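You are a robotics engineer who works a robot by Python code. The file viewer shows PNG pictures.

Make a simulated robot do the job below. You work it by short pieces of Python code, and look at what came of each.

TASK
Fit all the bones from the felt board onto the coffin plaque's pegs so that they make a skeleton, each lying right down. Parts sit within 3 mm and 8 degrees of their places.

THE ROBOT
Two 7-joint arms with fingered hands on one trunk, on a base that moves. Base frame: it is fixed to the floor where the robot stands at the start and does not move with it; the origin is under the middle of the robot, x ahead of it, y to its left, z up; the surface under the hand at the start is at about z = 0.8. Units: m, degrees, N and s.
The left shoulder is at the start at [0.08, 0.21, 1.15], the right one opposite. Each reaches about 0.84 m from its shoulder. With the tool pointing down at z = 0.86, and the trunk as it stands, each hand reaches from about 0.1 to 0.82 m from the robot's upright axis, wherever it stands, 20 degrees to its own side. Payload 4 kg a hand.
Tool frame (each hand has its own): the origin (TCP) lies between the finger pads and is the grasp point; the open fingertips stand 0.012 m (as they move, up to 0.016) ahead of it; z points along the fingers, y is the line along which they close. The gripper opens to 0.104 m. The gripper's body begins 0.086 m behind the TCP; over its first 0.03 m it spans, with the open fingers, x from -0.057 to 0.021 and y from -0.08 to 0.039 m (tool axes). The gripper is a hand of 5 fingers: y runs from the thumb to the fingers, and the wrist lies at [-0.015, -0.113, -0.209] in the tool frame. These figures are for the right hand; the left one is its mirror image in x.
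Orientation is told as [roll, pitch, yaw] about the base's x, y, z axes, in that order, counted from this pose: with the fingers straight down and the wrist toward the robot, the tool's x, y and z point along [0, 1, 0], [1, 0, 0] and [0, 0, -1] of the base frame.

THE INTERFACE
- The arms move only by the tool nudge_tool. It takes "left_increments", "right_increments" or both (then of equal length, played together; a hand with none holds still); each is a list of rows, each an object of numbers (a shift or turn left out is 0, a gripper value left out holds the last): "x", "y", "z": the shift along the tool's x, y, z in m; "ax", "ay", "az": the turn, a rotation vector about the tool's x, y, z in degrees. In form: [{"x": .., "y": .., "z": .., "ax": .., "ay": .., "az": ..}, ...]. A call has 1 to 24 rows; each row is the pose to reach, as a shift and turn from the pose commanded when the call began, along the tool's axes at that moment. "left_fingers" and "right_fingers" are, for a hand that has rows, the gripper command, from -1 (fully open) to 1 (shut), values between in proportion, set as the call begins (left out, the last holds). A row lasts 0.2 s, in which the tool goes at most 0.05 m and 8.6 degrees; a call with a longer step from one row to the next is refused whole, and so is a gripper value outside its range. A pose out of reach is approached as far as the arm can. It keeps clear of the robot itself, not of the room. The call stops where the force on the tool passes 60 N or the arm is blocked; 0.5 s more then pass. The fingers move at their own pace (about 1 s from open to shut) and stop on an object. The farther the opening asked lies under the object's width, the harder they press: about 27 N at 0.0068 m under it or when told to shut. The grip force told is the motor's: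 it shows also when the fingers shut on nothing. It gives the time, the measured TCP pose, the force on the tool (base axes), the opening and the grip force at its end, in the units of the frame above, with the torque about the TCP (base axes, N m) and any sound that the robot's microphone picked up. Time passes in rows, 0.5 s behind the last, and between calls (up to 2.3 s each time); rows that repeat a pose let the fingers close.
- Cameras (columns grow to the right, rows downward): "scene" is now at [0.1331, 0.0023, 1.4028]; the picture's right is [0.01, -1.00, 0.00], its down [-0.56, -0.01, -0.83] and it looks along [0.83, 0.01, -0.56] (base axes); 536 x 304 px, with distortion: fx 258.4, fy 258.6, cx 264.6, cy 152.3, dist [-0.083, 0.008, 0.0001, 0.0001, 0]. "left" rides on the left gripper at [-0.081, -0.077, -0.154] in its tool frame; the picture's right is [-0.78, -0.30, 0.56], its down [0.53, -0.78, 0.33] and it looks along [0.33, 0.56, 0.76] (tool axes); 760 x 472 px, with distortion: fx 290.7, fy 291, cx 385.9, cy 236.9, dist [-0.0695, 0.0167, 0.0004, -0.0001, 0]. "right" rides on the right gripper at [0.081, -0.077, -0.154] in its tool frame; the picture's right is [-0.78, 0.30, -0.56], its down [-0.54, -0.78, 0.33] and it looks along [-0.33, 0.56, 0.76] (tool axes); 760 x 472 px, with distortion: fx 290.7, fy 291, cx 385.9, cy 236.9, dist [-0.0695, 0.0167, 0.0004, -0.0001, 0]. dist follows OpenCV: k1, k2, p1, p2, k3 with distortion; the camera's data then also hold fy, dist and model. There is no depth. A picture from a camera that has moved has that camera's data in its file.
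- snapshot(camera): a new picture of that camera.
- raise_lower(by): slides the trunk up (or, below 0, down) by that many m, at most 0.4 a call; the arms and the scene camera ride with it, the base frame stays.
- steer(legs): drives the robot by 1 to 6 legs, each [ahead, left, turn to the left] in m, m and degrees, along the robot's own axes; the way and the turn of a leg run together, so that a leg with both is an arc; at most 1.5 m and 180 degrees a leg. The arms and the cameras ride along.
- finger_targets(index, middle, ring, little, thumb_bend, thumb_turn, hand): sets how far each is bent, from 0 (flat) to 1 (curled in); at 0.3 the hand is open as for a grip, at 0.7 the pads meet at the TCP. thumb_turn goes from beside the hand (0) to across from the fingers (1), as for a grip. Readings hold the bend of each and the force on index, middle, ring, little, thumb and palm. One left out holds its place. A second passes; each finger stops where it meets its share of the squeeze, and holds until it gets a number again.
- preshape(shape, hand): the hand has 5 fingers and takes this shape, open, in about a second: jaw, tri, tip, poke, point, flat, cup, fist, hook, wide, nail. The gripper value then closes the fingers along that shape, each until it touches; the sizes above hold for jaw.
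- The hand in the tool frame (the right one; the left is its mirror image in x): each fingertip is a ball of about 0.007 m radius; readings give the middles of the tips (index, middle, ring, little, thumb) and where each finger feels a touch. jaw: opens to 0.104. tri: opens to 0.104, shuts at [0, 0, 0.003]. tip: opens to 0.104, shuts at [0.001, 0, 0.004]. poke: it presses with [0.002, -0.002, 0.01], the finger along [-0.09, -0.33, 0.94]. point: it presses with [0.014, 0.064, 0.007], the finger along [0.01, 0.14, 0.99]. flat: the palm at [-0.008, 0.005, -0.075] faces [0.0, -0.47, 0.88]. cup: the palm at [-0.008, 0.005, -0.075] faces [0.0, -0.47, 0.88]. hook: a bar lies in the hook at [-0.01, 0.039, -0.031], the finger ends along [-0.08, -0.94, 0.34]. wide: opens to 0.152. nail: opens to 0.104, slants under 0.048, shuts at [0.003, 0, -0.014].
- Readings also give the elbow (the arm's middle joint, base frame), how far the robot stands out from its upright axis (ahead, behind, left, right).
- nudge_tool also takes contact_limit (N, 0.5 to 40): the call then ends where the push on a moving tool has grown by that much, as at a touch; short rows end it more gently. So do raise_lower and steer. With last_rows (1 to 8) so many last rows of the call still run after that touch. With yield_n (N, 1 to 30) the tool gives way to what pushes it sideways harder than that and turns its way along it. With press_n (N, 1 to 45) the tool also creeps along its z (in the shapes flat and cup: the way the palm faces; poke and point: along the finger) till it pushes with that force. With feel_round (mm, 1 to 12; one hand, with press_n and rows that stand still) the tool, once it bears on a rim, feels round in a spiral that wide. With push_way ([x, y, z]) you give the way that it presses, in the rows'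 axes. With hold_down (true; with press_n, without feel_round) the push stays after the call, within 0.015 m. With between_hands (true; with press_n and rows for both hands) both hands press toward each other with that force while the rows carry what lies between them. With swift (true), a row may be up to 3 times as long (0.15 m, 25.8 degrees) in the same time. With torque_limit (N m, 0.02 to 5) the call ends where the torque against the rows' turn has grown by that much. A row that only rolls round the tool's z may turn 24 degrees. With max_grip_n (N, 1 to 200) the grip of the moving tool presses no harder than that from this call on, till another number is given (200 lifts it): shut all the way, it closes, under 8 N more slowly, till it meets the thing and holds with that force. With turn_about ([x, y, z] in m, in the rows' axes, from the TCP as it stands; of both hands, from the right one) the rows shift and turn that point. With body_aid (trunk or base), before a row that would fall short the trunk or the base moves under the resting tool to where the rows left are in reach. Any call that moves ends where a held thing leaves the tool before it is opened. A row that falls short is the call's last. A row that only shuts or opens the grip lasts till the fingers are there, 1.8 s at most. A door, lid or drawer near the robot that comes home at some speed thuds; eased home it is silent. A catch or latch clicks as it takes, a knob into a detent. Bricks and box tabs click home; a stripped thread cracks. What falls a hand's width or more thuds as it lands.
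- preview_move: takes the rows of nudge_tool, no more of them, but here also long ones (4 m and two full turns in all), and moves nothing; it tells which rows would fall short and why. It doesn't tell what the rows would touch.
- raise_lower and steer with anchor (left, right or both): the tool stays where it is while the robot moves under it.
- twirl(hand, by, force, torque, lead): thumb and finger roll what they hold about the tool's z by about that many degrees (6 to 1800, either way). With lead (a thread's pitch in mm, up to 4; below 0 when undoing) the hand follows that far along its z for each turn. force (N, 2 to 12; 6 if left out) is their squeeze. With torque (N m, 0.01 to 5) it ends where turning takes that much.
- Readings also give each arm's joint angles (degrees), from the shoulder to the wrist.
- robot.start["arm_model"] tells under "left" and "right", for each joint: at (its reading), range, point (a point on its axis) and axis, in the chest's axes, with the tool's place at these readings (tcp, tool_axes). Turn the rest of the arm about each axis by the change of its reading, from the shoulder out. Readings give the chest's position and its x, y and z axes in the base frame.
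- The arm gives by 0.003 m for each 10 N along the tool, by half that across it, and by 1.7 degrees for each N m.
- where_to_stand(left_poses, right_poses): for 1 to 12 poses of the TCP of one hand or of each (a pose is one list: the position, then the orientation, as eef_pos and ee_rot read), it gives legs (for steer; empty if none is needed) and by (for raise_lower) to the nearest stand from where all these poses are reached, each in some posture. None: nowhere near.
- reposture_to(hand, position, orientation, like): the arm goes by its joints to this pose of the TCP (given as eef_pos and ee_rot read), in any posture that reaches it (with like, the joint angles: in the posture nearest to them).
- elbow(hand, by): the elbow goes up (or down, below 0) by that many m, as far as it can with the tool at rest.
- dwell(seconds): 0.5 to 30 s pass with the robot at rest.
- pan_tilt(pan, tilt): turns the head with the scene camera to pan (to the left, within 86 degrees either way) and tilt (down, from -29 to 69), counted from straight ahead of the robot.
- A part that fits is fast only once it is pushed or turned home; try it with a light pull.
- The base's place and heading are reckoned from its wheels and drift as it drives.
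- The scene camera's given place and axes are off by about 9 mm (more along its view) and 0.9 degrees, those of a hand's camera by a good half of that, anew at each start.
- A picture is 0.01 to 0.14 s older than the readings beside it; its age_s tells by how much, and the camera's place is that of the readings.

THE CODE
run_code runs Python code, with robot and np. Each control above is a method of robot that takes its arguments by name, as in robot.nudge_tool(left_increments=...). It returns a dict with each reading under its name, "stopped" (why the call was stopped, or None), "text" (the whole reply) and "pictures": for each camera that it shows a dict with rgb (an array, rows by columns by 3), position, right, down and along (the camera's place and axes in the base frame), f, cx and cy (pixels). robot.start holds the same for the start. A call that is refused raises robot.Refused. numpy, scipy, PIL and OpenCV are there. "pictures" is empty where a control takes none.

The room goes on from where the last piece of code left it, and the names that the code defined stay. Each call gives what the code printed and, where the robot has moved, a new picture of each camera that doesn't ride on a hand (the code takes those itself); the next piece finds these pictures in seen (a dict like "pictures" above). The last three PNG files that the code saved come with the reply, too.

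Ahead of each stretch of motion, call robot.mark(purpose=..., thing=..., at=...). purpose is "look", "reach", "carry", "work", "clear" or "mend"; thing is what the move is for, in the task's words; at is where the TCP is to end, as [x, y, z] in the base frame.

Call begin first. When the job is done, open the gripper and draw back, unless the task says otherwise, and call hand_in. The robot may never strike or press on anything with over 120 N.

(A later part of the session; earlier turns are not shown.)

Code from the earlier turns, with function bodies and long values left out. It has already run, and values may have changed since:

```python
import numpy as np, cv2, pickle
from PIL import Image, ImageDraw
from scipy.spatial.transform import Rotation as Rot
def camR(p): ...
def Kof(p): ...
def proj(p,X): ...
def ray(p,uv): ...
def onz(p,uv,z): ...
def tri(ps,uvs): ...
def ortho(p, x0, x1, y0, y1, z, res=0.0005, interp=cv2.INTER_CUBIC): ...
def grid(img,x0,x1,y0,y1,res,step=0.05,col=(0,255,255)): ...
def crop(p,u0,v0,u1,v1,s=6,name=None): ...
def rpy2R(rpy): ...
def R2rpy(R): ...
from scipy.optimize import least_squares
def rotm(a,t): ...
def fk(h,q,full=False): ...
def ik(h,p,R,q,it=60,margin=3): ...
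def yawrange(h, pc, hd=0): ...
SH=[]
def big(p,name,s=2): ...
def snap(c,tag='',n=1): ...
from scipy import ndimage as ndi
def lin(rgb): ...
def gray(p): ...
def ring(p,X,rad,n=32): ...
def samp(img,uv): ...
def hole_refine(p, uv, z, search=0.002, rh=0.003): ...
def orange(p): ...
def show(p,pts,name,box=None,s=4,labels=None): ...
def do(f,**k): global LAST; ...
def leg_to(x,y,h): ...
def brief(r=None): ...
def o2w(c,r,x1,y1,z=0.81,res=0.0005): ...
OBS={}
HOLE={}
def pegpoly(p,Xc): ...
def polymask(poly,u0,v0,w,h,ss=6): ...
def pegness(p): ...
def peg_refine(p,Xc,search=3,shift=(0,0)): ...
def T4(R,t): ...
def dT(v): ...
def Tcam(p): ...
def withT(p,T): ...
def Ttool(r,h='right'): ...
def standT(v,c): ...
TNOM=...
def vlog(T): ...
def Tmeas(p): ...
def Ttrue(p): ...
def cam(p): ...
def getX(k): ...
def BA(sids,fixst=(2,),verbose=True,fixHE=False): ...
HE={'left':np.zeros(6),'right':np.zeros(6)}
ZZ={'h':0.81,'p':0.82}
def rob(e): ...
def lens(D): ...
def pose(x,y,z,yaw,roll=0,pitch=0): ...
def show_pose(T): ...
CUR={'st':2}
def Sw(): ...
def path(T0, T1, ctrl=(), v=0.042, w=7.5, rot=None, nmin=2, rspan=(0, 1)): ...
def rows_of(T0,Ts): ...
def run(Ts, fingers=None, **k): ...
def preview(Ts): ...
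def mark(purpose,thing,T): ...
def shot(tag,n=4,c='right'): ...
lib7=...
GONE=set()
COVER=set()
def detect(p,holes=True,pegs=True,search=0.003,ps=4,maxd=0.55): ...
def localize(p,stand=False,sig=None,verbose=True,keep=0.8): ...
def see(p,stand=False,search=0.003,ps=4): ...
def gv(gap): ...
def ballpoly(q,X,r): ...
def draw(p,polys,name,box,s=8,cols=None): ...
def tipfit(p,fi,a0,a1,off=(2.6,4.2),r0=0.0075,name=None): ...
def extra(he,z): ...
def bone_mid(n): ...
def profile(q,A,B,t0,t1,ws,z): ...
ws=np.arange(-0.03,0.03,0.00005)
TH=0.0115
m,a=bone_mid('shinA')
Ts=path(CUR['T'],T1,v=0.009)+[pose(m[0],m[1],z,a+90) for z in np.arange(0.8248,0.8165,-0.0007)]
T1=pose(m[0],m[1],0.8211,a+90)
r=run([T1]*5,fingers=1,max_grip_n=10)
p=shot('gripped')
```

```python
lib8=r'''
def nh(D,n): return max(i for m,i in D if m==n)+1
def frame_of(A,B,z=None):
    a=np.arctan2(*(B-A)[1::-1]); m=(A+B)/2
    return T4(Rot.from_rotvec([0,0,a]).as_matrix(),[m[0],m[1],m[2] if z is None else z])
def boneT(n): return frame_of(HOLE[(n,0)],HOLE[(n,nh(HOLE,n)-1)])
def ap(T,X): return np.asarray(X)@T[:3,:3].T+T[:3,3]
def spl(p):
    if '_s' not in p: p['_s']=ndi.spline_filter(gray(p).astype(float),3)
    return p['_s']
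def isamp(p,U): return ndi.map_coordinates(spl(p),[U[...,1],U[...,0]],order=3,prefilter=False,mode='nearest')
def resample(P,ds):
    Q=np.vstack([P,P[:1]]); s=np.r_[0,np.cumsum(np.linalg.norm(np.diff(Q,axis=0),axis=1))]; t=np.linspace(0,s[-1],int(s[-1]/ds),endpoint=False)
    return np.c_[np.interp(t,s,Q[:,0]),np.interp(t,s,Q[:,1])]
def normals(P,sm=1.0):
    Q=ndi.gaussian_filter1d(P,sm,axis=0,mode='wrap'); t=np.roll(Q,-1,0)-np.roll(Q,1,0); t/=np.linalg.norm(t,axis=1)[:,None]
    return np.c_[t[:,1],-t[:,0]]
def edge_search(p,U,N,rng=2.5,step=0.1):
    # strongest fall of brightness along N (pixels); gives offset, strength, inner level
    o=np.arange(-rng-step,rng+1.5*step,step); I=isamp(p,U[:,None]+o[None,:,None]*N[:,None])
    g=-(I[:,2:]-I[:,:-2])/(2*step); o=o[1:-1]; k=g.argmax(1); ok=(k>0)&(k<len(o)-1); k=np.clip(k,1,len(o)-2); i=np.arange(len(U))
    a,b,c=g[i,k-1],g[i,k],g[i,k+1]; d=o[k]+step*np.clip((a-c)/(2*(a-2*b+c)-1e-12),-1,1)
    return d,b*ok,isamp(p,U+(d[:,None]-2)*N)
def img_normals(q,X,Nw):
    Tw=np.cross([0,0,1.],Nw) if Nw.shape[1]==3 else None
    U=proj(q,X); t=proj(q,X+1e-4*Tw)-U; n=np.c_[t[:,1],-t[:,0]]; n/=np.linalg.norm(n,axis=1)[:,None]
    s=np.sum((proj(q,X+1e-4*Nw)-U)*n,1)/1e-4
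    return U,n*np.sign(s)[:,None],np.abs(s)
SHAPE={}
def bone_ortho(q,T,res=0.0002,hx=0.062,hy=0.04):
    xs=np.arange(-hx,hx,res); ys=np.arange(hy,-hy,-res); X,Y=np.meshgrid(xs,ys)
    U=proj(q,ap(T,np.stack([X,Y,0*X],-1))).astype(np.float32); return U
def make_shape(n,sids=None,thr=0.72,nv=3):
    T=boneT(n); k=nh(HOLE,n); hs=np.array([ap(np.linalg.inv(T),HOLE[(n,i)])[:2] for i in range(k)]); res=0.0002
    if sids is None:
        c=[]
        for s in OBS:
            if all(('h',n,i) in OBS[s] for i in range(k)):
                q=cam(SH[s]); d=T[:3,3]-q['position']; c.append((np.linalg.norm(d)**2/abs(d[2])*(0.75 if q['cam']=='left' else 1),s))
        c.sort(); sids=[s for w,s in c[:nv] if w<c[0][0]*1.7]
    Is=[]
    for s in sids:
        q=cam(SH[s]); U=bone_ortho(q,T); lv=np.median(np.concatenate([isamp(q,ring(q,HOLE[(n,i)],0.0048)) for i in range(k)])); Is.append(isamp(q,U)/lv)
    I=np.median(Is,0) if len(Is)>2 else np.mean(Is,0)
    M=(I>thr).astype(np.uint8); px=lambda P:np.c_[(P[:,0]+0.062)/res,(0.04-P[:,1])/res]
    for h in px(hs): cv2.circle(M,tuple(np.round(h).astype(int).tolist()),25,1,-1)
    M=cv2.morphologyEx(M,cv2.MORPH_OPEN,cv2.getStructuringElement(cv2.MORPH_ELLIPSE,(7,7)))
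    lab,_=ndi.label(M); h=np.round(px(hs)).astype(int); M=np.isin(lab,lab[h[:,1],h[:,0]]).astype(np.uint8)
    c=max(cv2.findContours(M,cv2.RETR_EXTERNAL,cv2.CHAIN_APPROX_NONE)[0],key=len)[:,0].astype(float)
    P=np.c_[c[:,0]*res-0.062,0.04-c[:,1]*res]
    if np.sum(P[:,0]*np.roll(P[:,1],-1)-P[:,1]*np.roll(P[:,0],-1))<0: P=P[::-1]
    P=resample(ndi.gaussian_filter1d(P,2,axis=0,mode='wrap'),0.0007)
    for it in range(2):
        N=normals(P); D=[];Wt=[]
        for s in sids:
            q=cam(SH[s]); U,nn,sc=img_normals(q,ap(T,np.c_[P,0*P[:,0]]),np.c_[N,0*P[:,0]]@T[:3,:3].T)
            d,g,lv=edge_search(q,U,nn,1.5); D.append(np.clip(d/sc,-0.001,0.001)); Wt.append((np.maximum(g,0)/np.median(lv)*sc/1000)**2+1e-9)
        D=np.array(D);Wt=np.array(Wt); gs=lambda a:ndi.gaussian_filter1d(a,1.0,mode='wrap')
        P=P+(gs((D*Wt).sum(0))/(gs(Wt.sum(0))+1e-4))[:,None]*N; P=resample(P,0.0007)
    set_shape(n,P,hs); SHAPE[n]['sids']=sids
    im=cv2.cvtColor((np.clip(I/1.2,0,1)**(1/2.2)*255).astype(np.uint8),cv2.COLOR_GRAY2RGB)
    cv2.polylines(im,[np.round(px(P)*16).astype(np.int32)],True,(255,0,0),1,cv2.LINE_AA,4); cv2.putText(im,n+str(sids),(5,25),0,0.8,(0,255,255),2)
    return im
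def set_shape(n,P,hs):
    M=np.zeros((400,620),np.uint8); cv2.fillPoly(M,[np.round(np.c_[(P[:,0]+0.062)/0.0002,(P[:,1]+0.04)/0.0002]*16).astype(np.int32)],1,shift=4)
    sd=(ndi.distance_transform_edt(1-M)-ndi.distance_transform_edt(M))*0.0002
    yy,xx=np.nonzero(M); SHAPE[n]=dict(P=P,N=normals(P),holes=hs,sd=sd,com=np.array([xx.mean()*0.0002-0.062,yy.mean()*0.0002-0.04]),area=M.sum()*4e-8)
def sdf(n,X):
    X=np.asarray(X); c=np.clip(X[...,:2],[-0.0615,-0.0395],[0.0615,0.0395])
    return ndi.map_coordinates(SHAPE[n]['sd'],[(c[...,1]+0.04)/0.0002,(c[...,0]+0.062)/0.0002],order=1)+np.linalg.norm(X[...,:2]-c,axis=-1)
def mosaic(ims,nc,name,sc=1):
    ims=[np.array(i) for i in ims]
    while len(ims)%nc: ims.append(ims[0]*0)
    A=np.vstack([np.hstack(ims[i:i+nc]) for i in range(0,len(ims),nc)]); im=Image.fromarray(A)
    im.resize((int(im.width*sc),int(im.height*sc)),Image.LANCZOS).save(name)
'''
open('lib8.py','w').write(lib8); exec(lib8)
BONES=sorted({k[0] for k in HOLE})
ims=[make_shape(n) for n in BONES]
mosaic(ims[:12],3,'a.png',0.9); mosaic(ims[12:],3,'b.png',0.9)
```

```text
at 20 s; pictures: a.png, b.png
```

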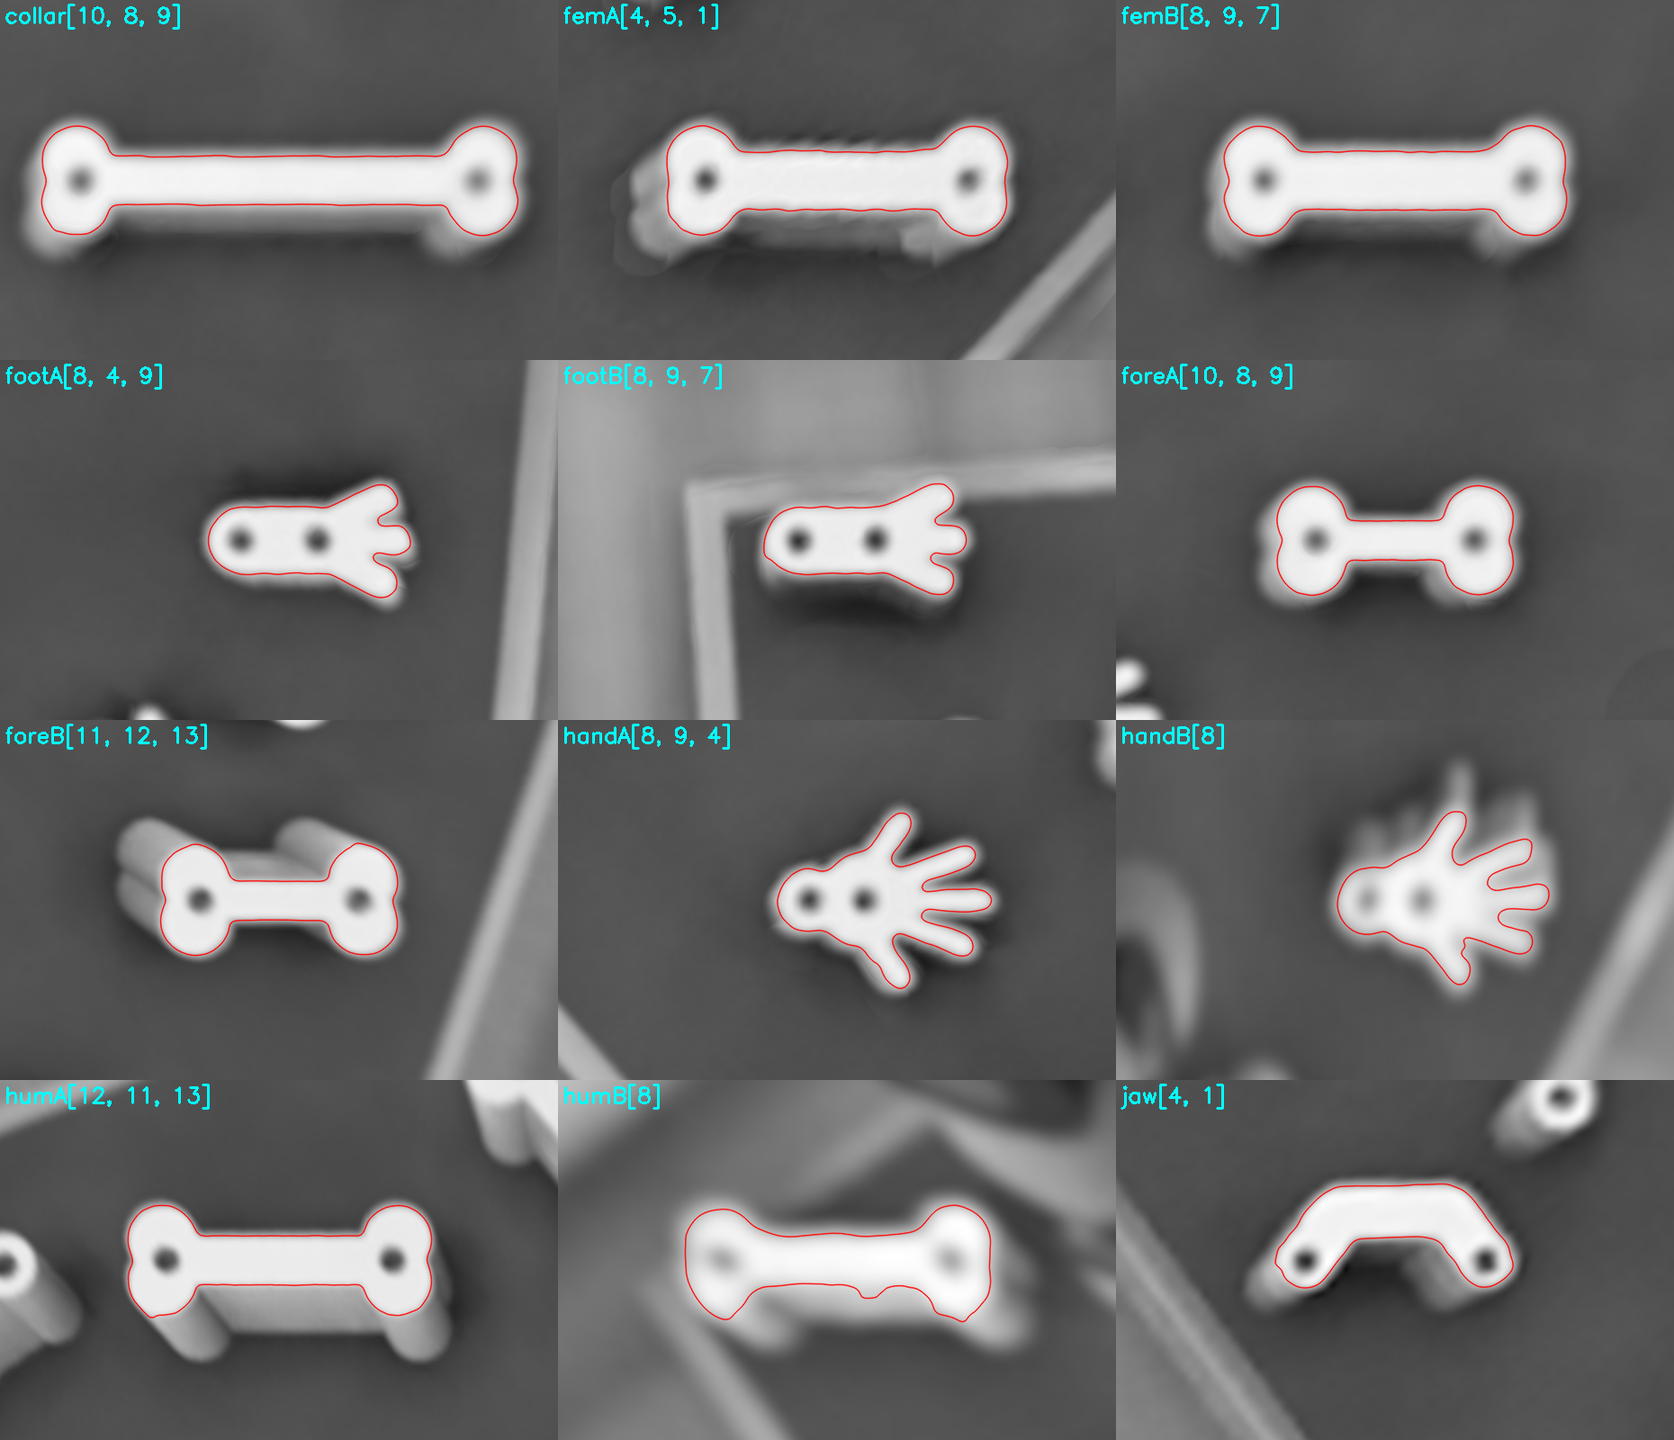

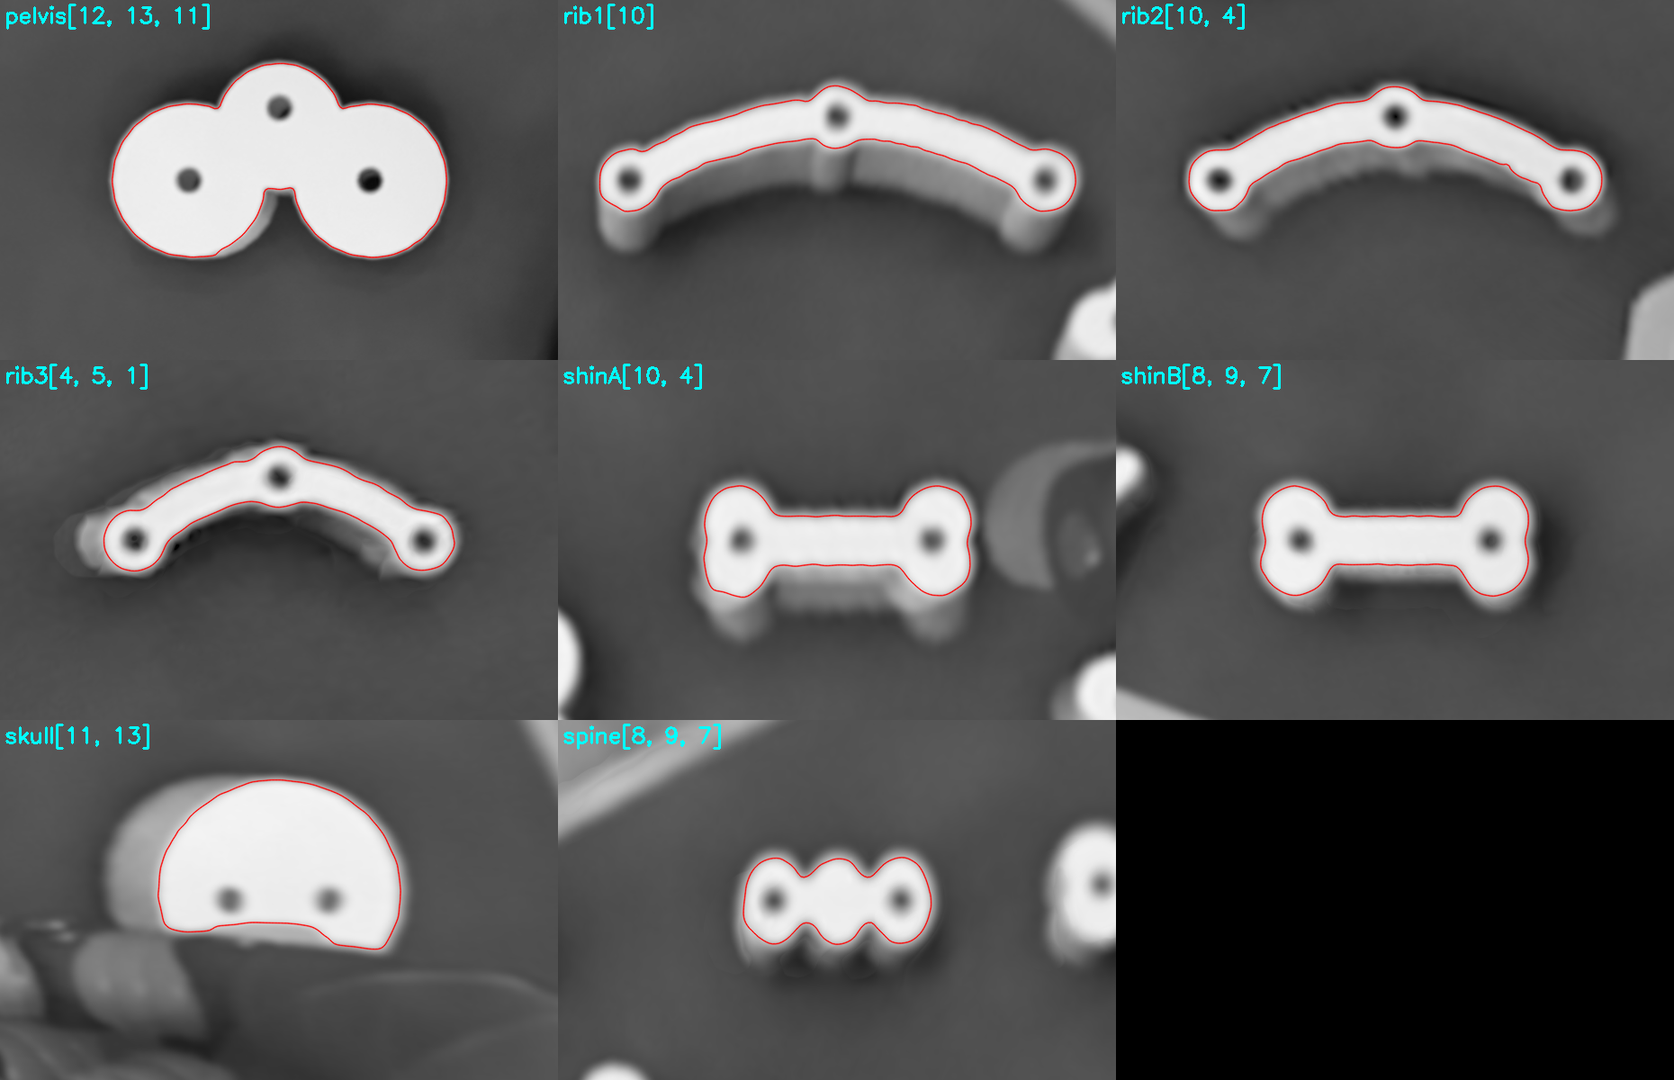

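```python
lib9=r'''
def s_c(X,c,r): return np.hypot(X[...,0]-c[0],X[...,1]-c[1])-r
def s_k(X,a,b,r):
    a=np.array(a,float);b=np.array(b,float); t=np.clip(((X-a)@(b-a))/((b-a)@(b-a)),0,1)
    return np.linalg.norm(X-a-t[...,None]*(b-a),axis=-1)-r
def s_b(X,c,hx,hy):
    d=np.abs(X-np.array(c))-[hx,hy]; return np.linalg.norm(np.maximum(d,0),axis=-1)+np.minimum(d.max(-1),0)
def s_e(X,c,a,b):
    d=X-np.array(c); k0=np.linalg.norm(d/[a,b],axis=-1); k1=np.linalg.norm(d/[a*a,b*b],axis=-1)+1e-9; return k0*(k0-1)/k1
def mn(*a): return np.minimum.reduce(a)
def sym(X,x=True,y=False): return np.stack([np.abs(X[...,0]) if x else X[...,0],np.abs(X[...,1]) if y else X[...,1]],-1)
def m_dog(X,v,h):
    X=sym(X,True,True); L=h[-1][0]; return mn(s_c(X,(L+v[0],v[1]),v[2]),s_b(X,(0,0),L,v[3]),s_c(X,(L,0),6.6))
def m_rib(X,v,h):
    X=sym(X); L=h[-1][0]; H=h[1][1]; t=np.linspace(0,1,13); P=np.c_[L*t,H*(1-t*t)+v[2]*4*t*t*(1-t*t)]
    return mn(s_c(X,(L,0),v[0]),s_c(X,(0,H),v[0]),*[s_k(X,P[i],P[i+1],v[1]) for i in range(12)])
def m_pel(X,v,h):
    X=sym(X); return mn(s_c(X,(v[0],v[1]),v[2]),s_c(X,(0,v[3]),v[4]),s_b(X,(0,v[5]+5),15,5))
def m_jaw(X,v,h):
    X=sym(X); L=h[-1][0]; return mn(s_c(X,(L,0),v[0]),s_k(X,(L,0),(v[1],v[2]),v[3]),s_k(X,(0,v[2]),(v[1],v[2]),v[3]))
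def m_skull(X,v,h):
    X=sym(X); return mn(s_e(X,(0,v[0]),v[1],v[2]),s_b(X,(0,v[3]+10),v[4],10))
def m_spine(X,v,h):
    X=sym(X,True,True); L=h[-1][0]; return mn(s_e(X,(L,0),v[0],v[1]),s_e(X,(0,0),v[0],v[1]),s_b(X,(0,0),L,v[2]))
def m_foot(X,v,h):
    X=sym(X,False,True); L=h[-1][0]; return mn(s_k(X,(-L,0),(v[7],0),v[0]),s_k(X,(v[1],v[8]),(v[2],v[3]),v[4]),s_k(X,(L,0),(v[5],0),v[6]))
def m_hand(X,v,h):
    X=sym(X,False,True); L=h[-1][0]; c=(v[1],0)
    return mn(s_c(X,(-L,0),v[0]),s_c(X,c,v[2]),s_k(X,c,(v[3],0),v[4]),s_k(X,(v[9],v[10]),(v[5],v[6]),v[4]),s_k(X,(v[11],v[12]),(v[7],v[8]),v[4]))
MOD={'dog':(m_dog,[1.1,4.6,7.6,5.4]),'rib':(m_rib,[6.6,4.3,0]),'pelvis':(m_pel,[20.2,0,17,12,14,-2]),'jaw':(m_jaw,[6.6,11,11,5.8]),
 'skull':(m_skull,[2,27,25,-33,11]),'spine':(m_spine,[6.7,9.5,4.5]),'foot':(m_foot,[7.3,10,22.5,9,3.2,25.5,3.2,10,3]),'hand':(m_hand,[6.8,8,10.5,32,2.4,28.5,10,14.5,17,10,2,8,7])}
def kind(n):
    for k in ['rib','pelvis','jaw','skull','spine','foot','hand']:
        if n.startswith(k): return k
    return 'dog'
PAR={}
def model_contour(n,v,hs):
    f=MOD[kind(n)][0]; r=0.08; X,Y=np.meshgrid(np.arange(-62,62,r),np.arange(-40,40,r)); G=np.stack([X,Y],-1)
    Sg=f(G[::4,::4],v,hs*1000); S=cv2.resize(Sg.astype(np.float32),None,fx=4,fy=4,interpolation=cv2.INTER_LINEAR)
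    c=max(cv2.findContours((S<0).astype(np.uint8),cv2.RETR_EXTERNAL,cv2.CHAIN_APPROX_NONE)[0],key=len)[:,0].astype(float)
    P=(c-1.5)*r-[62,40]
    if np.sum(P[:,0]*np.roll(P[:,1],-1)-P[:,1]*np.roll(P[:,0],-1))<0: P=P[::-1]
    P=resample(ndi.gaussian_filter1d(P,1.5,axis=0,mode='wrap'),0.7)
    for it in range(2): P=P-normals(P,0.6)*f(P,v,hs*1000)[:,None]
    return P/1000
def fit_shape(n,sids,v=None,its=3,pose=False):
    T=boneT(n); k=nh(HOLE,n); hs=np.array([ap(np.linalg.inv(T),HOLE[(n,i)])[:2] for i in range(k)]); f,v0=MOD[kind(n)]
    if k==3: hs[1,0]=0
    v=np.array(v if v is not None else PAR.get(n,v0),float); vi=v.copy()
    for it in range(its):
        P=model_contour(n,v,hs); N=normals(P,0.6); E=[];Wt=[]
        for s in sids:
            q=cam(SH[s]); U,nn,sc=img_normals(q,ap(T,np.c_[P,0*P[:,0]]),np.c_[N,0*P[:,0]]@T[:3,:3].T)
            d,g,lv=edge_search(q,U,nn,2.0 if it==0 else 1.2); top=np.percentile(lv,75)
            E.append((P+(d/sc)[:,None]*N)*1000); Wt.append(np.clip(g/top/0.25,0,1)*sc/1000*(lv>0.6*top))
        E=np.vstack(E);Wt=np.concatenate(Wt)
        v=least_squares(lambda v:np.r_[f(E,v,hs*1000)*Wt/0.12,(v-vi)/1.0],v,loss='cauchy').x
    PAR[n]=v; P=model_contour(n,v,hs); set_shape(n,P,hs); SHAPE[n]['N']=normals(P,0.6)
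    q=cam(SH[sids[0]]); U=bone_ortho(q,T); im=cv2.remap(q['rgb'],U[...,0],U[...,1],cv2.INTER_CUBIC)
    cv2.polylines(im,[np.round(np.c_[(P[:,0]+0.062)/0.0002,(0.04-P[:,1])/0.0002]*16).astype(np.int32)],True,(255,0,0),1,cv2.LINE_AA,4); cv2.putText(im,n+str(sids),(5,25),0,0.8,(0,255,255),2)
    print(n,np.round(v,2).tolist()); return im
'''
open('lib9.py','w').write(lib9); exec(lib9)
src={n:SHAPE[n]['sids'] for n in BONES}; src['skull']=[4,5,9,8]; src['shinA']=[12,10,11]
ims=[fit_shape(n,src[n]) for n in BONES]
mosaic(ims[:12],3,'a.png',0.9); mosaic(ims[12:],3,'b.png',0.9)
```

```text
collar [0.95, 4.4, 7.69, 5.37]
femA [0.9, 4.27, 7.84, 6.49]
femB [0.92, 4.3, 7.87, 6.49]
footA [7.42, 9.85, 22.61, 9.21, 3.35, 25.95, 3.11, 9.59, 3.36]
footB [7.31, 9.82, 22.6, 9.18, 3.2, 25.58, 3.1, 10.08, 3.5]
foreA [0.97, 4.4, 7.69, 4.37]
foreB [1.04, 4.48, 7.68, 4.34]
handA [7.03, 5.99, 10.55, 31.79, 2.5, 27.96, 9.87, 13.93, 17.04, 9.81, 3.06, 7.47, 7.3]
handB [7.21, 6.36, 10.59, 31.79, 1.97, 28.1, 10.29, 14.13, 16.89, 9.85, 3.85, 6.89, 7.46]
humA [1.03, 4.59, 7.62, 5.45]
humB [0.97, 4.07, 7.88, 5.47]
jaw [6.49, 11.97, 10.86, 5.82]
pelvis [20.14, 0.0, 16.97, 12.03, 13.98, -1.73]
rib1 [6.82, 4.41, -0.41]
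rib2 [6.87, 4.43, -0.36]
rib3 [6.75, 4.36, -0.27]
shinA [1.02, 4.61, 7.6, 5.4]
shinB [0.95, 4.46, 7.61, 5.41]
skull [1.87, 26.83, 24.66, -32.09, 11.45]
spine [6.78, 9.48, 5.14]
at 20 s; pictures: a.png, b.png
```

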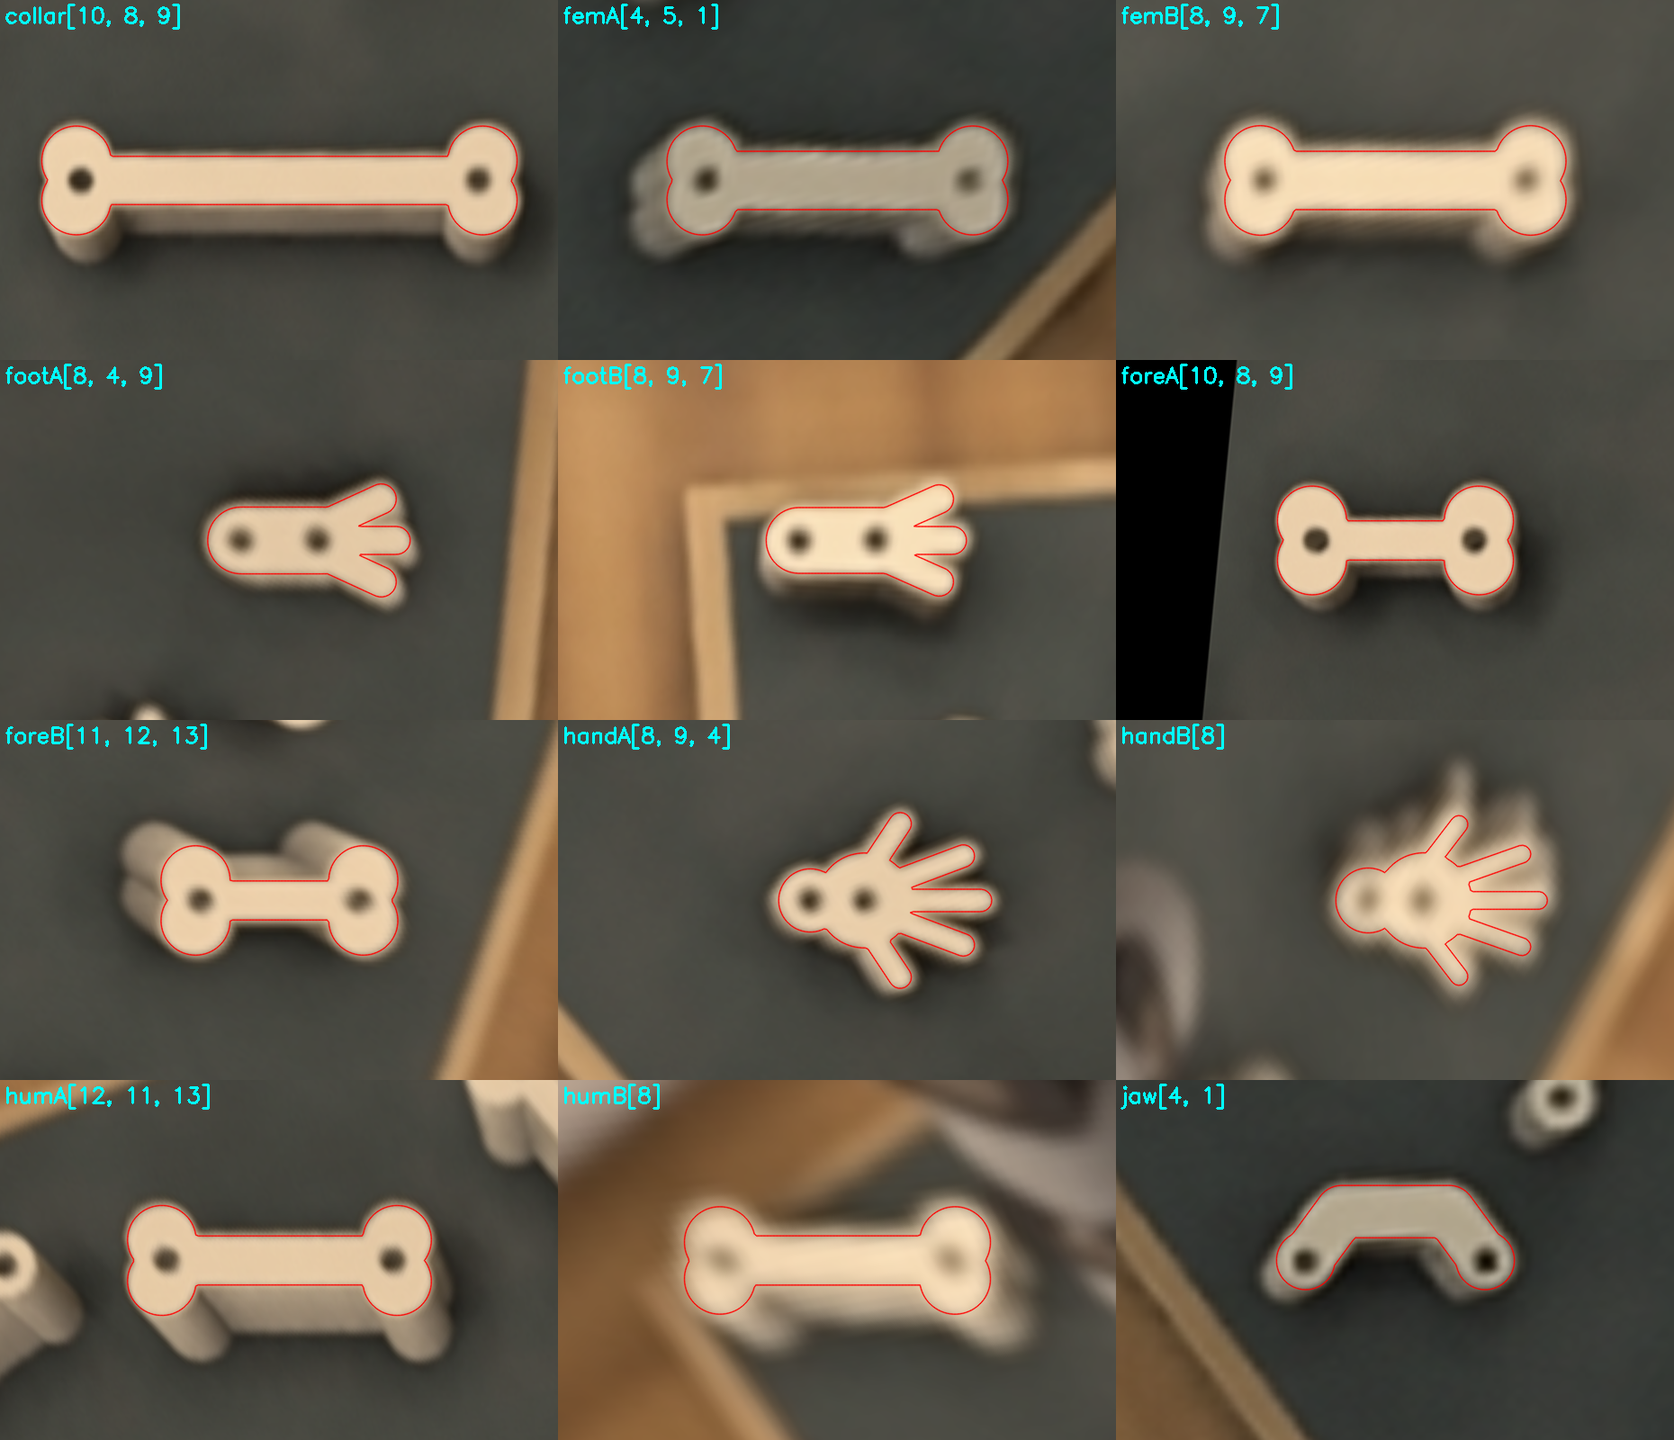

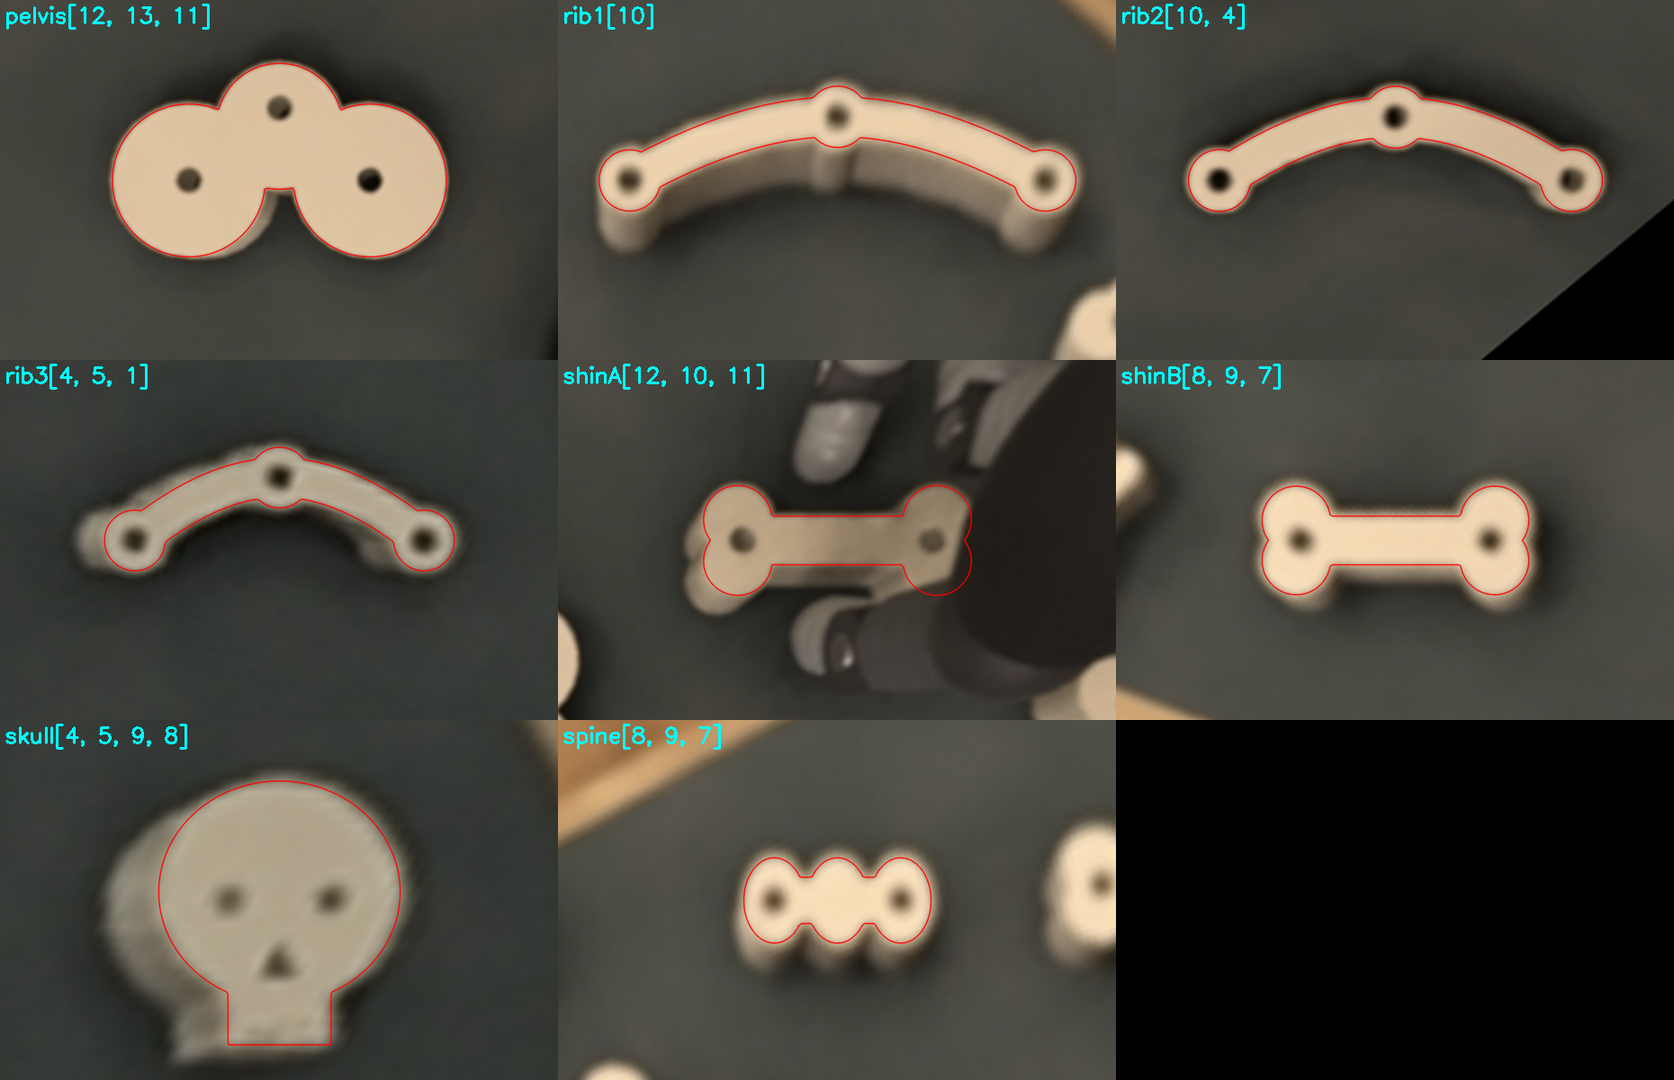

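```python
lib10=r'''
RH=0.00295
def toolcam(p):
    gray(p); spl(p); return withT(p,TNOM['right']@dT(HE['right']))
def handmask(p,dil=1):
    q=toolcam(p); tips=np.array(p['r']['right_fingertips']); c=proj(q,tips[4]); M=np.zeros(p['rgb'].shape[:2],np.uint8)
    cv2.fillPoly(M,[np.round(ballpoly(q,tips[4],0.0083)).astype(np.int32)],1)
    cv2.fillPoly(M,[np.round(c+[(5,-9),(16,-6),(36,-2),(70,5),(70,50),(0,25)]).astype(np.int32)],1)
    cv2.fillPoly(M,[np.array([(414,335),(418,318),(426,306),(435,296),(457,283),(480,277),(462,250),(462,215),(490,193),(760,230),(760,472),(500,472),(420,380)],np.int32)],1)
    return ndi.binary_dilation(M,iterations=dil)
def bone_pts(n,T,q):
    S=SHAPE[n]; P,N=S['P'],S['N']; cp=ap(np.linalg.inv(T),q['position'])
    top=np.c_[P,0*P[:,0]]; bot=top-[0,0,TH]; N3=np.c_[N,0*P[:,0]]
    face=np.sum((cp-bot)[:,:2]*N,1)/np.abs(cp[2]+TH)
    vis=face>0.16
    for f in (0.15,0.3,0.45,0.6,0.8,1.0):
        Y=bot+(cp-bot)*(f*TH/(cp[2]+TH)); vis&=sdf(n,Y)>0.0002
    ok=(face>0.16)|(face<0.02)
    a=np.arange(24)*np.pi/12; c=np.c_[np.cos(a),np.sin(a),0*a]
    X=np.vstack([top[ok],bot[vis]]+[np.r_[h,0]+RH*c for h in S['holes']]); NN=np.vstack([N3[ok],N3[vis]]+[-c for h in S['holes']])
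    ty=np.r_[np.where(face[ok]>0.1,3,0),np.ones(vis.sum(),int),np.full(24*len(S['holes']),2)]
    return X,NN,ty
def bonecolor(p,U):
    c=samp(p['rgb'].astype(np.float32),U); s=c.sum(-1)+1e-6
    return ((c[...,0]-c[...,2])/s>0.075)&((c[...,1]-c[...,2])/s>0.03)&((c[...,0]-c[...,1])/s<0.13)&(s>170)
def fit_bone(p,n,T0,q=None,sig=(0.003,0.003,0.0006,3,3,6),at=None,name=None,usemask=True,rngs=(4,3,2,1.5,1.2,1.2),noholes=False,Tp=None,verbose=True):
    # T0: bone frame (top face, z up) in the frame of camera q (tool frame by default)
    q=q or toolcam(p); HM=handmask(p) if usemask else np.zeros(p['rgb'].shape[:2],bool); H,W=HM.shape
    Tp=T0 if Tp is None else Tp; A=T4(np.eye(3),at if at is not None else [0,0,0]); Ai=np.linalg.inv(A)
    mk=lambda x:Tp@A@dT(x)@Ai; x=vlog(Ai@np.linalg.inv(Tp)@T0@A); sg=np.r_[sig[:3],np.radians(sig[3:])]
    for rg in rngs:
        T=mk(x); X,NN,ty=bone_pts(n,T,q); Xw=ap(T,X); Nw=NN@T[:3,:3].T
        U=proj(q,Xw); t=proj(q,Xw+1e-4*np.cross(T[:3,2],Nw))-U; nn=np.c_[t[:,1],-t[:,0]]; nn/=np.linalg.norm(nn,axis=1)[:,None]
        nn*=np.sign(np.sum((proj(q,Xw+1e-4*Nw)-U)*nn,1))[:,None]
        d,g,lv=edge_search(q,U,nn,rg); E=U+d[:,None]*nn
        ins=(E[:,0]>3)&(E[:,0]<W-4)&(E[:,1]>3)&(E[:,1]<H-4); Ui=np.clip(np.round(U).astype(int),0,[W-1,H-1])
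        w=np.clip(g/(lv+1e-3)/0.2,0,1)*(g/(lv+1e-3)>0.05)*ins*~HM[Ui[:,1],Ui[:,0]]*bonecolor(p,E-1.5*nn)*np.array([1,0.7,0.0 if noholes else 0.8,0.7])[ty]
        f=lambda x:np.sum((proj(q,ap(mk(x),X))-E)*nn,1)
        wr=w.copy()
        for it in range(4):
            e=f(x); wr=w/np.sqrt(1+(e/(0.2*rg))**2)
            s=least_squares(lambda x:np.r_[wr*f(x)/0.3,x/sg],x,x_scale=sg); x=s.x
    T=mk(x); e=f(x); good=(w>0)&(np.abs(e)<0.5); C=np.linalg.inv(s.jac.T@s.jac)
    if verbose: print('fit',n,'pts',int(good.sum()),'of',int((w>0).sum()),'rms %.2f'%np.sqrt(np.mean(e[good]**2)),'move',np.round(np.r_[x[:3]*1000,np.degrees(x[3:])],2).tolist(),'sd',np.round(np.sqrt(np.diag(C))*np.r_[[1000]*3,[57.3]*3],2).tolist())
    if name is not None:
        U=proj(q,ap(T,X)); c=np.round((U.min(0)+U.max(0))/2).astype(int); hw=max(60,int(np.ptp(U,axis=0).max()/2)+12)
        box=(max(c[0]-hw,0),max(c[1]-hw,0),min(c[0]+hw,W),min(c[1]+hw,H)); sc=max(4,int(960/(2*hw))); im=crop(p,*box,sc); dr=ImageDraw.Draw(im)
        for u,gd,ww in zip((U-box[:2]+.5)*sc,good,w): dr.ellipse([u[0]-1.2,u[1]-1.2,u[0]+1.2,u[1]+1.2],fill=(0,255,0) if gd else (255,0,0) if ww>0 else (80,80,255))
        im.save(name)
    return T
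'''
open('lib10.py','w').write(lib10); exec(lib10)
B0=np.linalg.inv(Ttrue(SH[12]))@boneT('shinA')
B=fit_bone(SH[12],'shinA',B0,sig=(0.003,0.003,0.003,5,5,6),name='a.png')
B0=np.linalg.inv(Ttrue(SH[13]))@boneT('shinA')
B=fit_bone(SH[13],'shinA',B0,sig=(0.003,0.003,0.003,5,5,6),name='b.png')
B=fit_bone(SH[13],'shinA',B0)
```

```text
fit shinA pts 267 of 291 rms 0.16 move [-0.0, -0.0, 0.0, 0.0, 0.0, -0.0] sd [0.13, 0.13, 0.27, 0.28, 0.25, 0.13]
fit shinA pts 59 of 133 rms 0.31 move [-0.0, 0.0, 0.0, 0.0, -0.0, -0.0] sd [0.34, 0.35, 0.72, 1.29, 0.68, 0.42]
fit shinA pts 59 of 133 rms 0.31 move [-0.0, 0.0, 0.0, 0.0, -0.0, -0.0] sd [0.24, 0.24, 0.47, 1.21, 0.61, 0.41]
at 20 s; pictures: a.png, b.png
```

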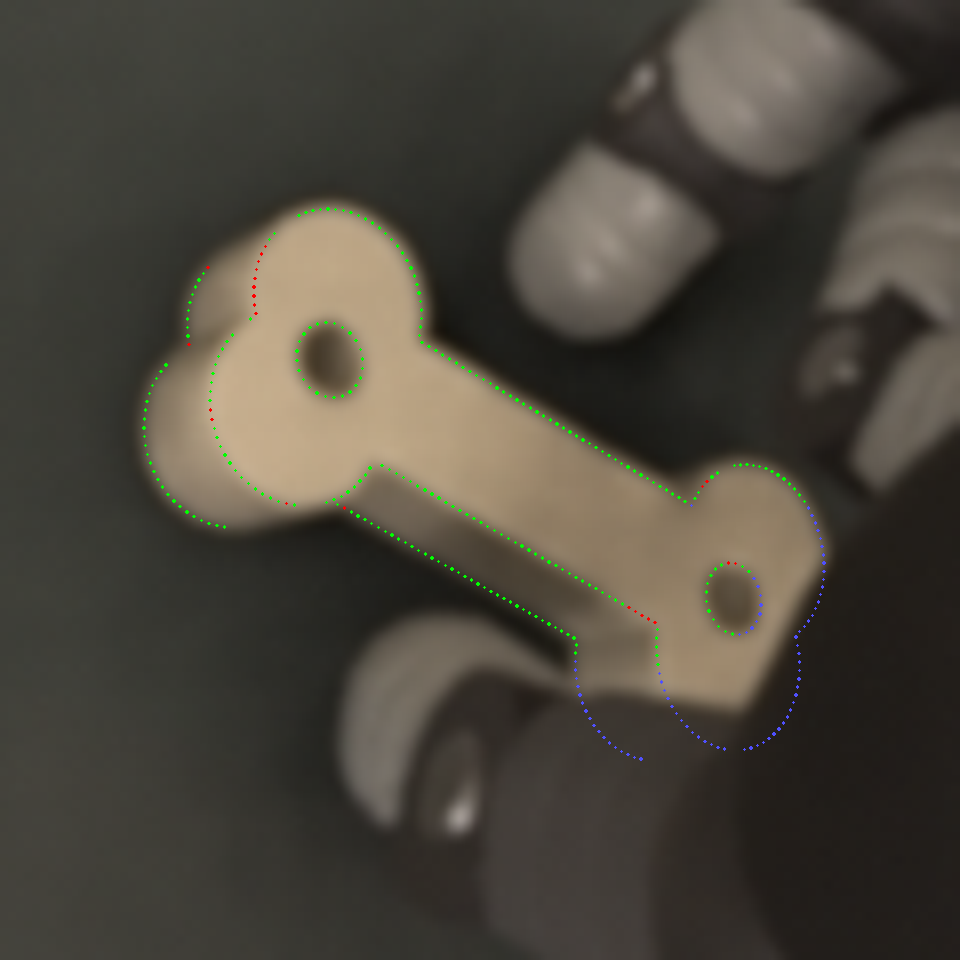

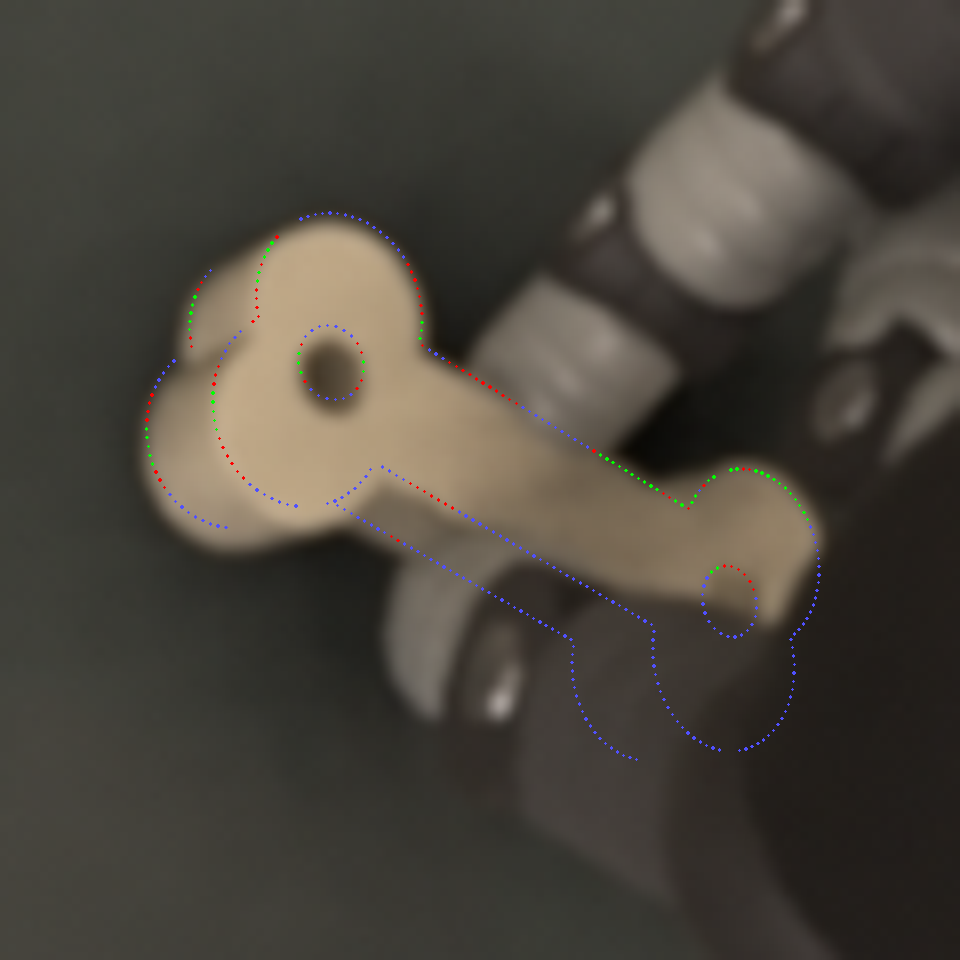

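```python
gn_src=r'''
class _S: pass
def gn(f,x,x_scale=1e-3,it=2):
    x=np.array(x,float); h=np.broadcast_to(x_scale,x.shape)*1e-3
    for _ in range(it):
        r=f(x); J=np.stack([(f(x+h[i]*np.eye(len(x))[i])-r)/h[i] for i in range(len(x))],1); x=x-np.linalg.lstsq(J,r,rcond=None)[0]
    s=_S(); s.x=x; s.jac=J; return s
'''
lib10=gn_src+lib10.replace('least_squares','gn'); open('lib10.py','w').write(lib10); exec(lib10)
g_,c_=GONE,COVER; lib7=lib7.replace('least_squares','gn'); exec(lib7); GONE,COVER=g_,c_; open('lib7.py','w').write(lib7)
B0=np.linalg.inv(Ttrue(SH[12]))@boneT('shinA')
B=fit_bone(SH[12],'shinA',B0,sig=(0.003,0.003,0.003,5,5,6))
B0=np.linalg.inv(Ttrue(SH[13]))@boneT('shinA')
B=fit_bone(SH[13],'shinA',B0,sig=(0.003,0.003,0.003,5,5,6),name='b.png')
B=fit_bone(SH[13],'shinA',B0)
```

```text
fit shinA pts 268 of 291 rms 0.15 move [0.21, 0.25, -0.52, 0.29, -0.06, -0.02] sd [0.12, 0.12, 0.26, 0.27, 0.24, 0.13]
fit shinA pts 196 of 210 rms 0.18 move [0.27, -0.51, 0.38, -0.64, 0.46, 2.34] sd [0.14, 0.15, 0.31, 0.43, 0.25, 0.13]
fit shinA pts 195 of 210 rms 0.17 move [0.31, -0.46, 0.27, -0.58, 0.44, 2.34] sd [0.13, 0.13, 0.28, 0.42, 0.25, 0.13]
at 20 s; pictures: b.png
```

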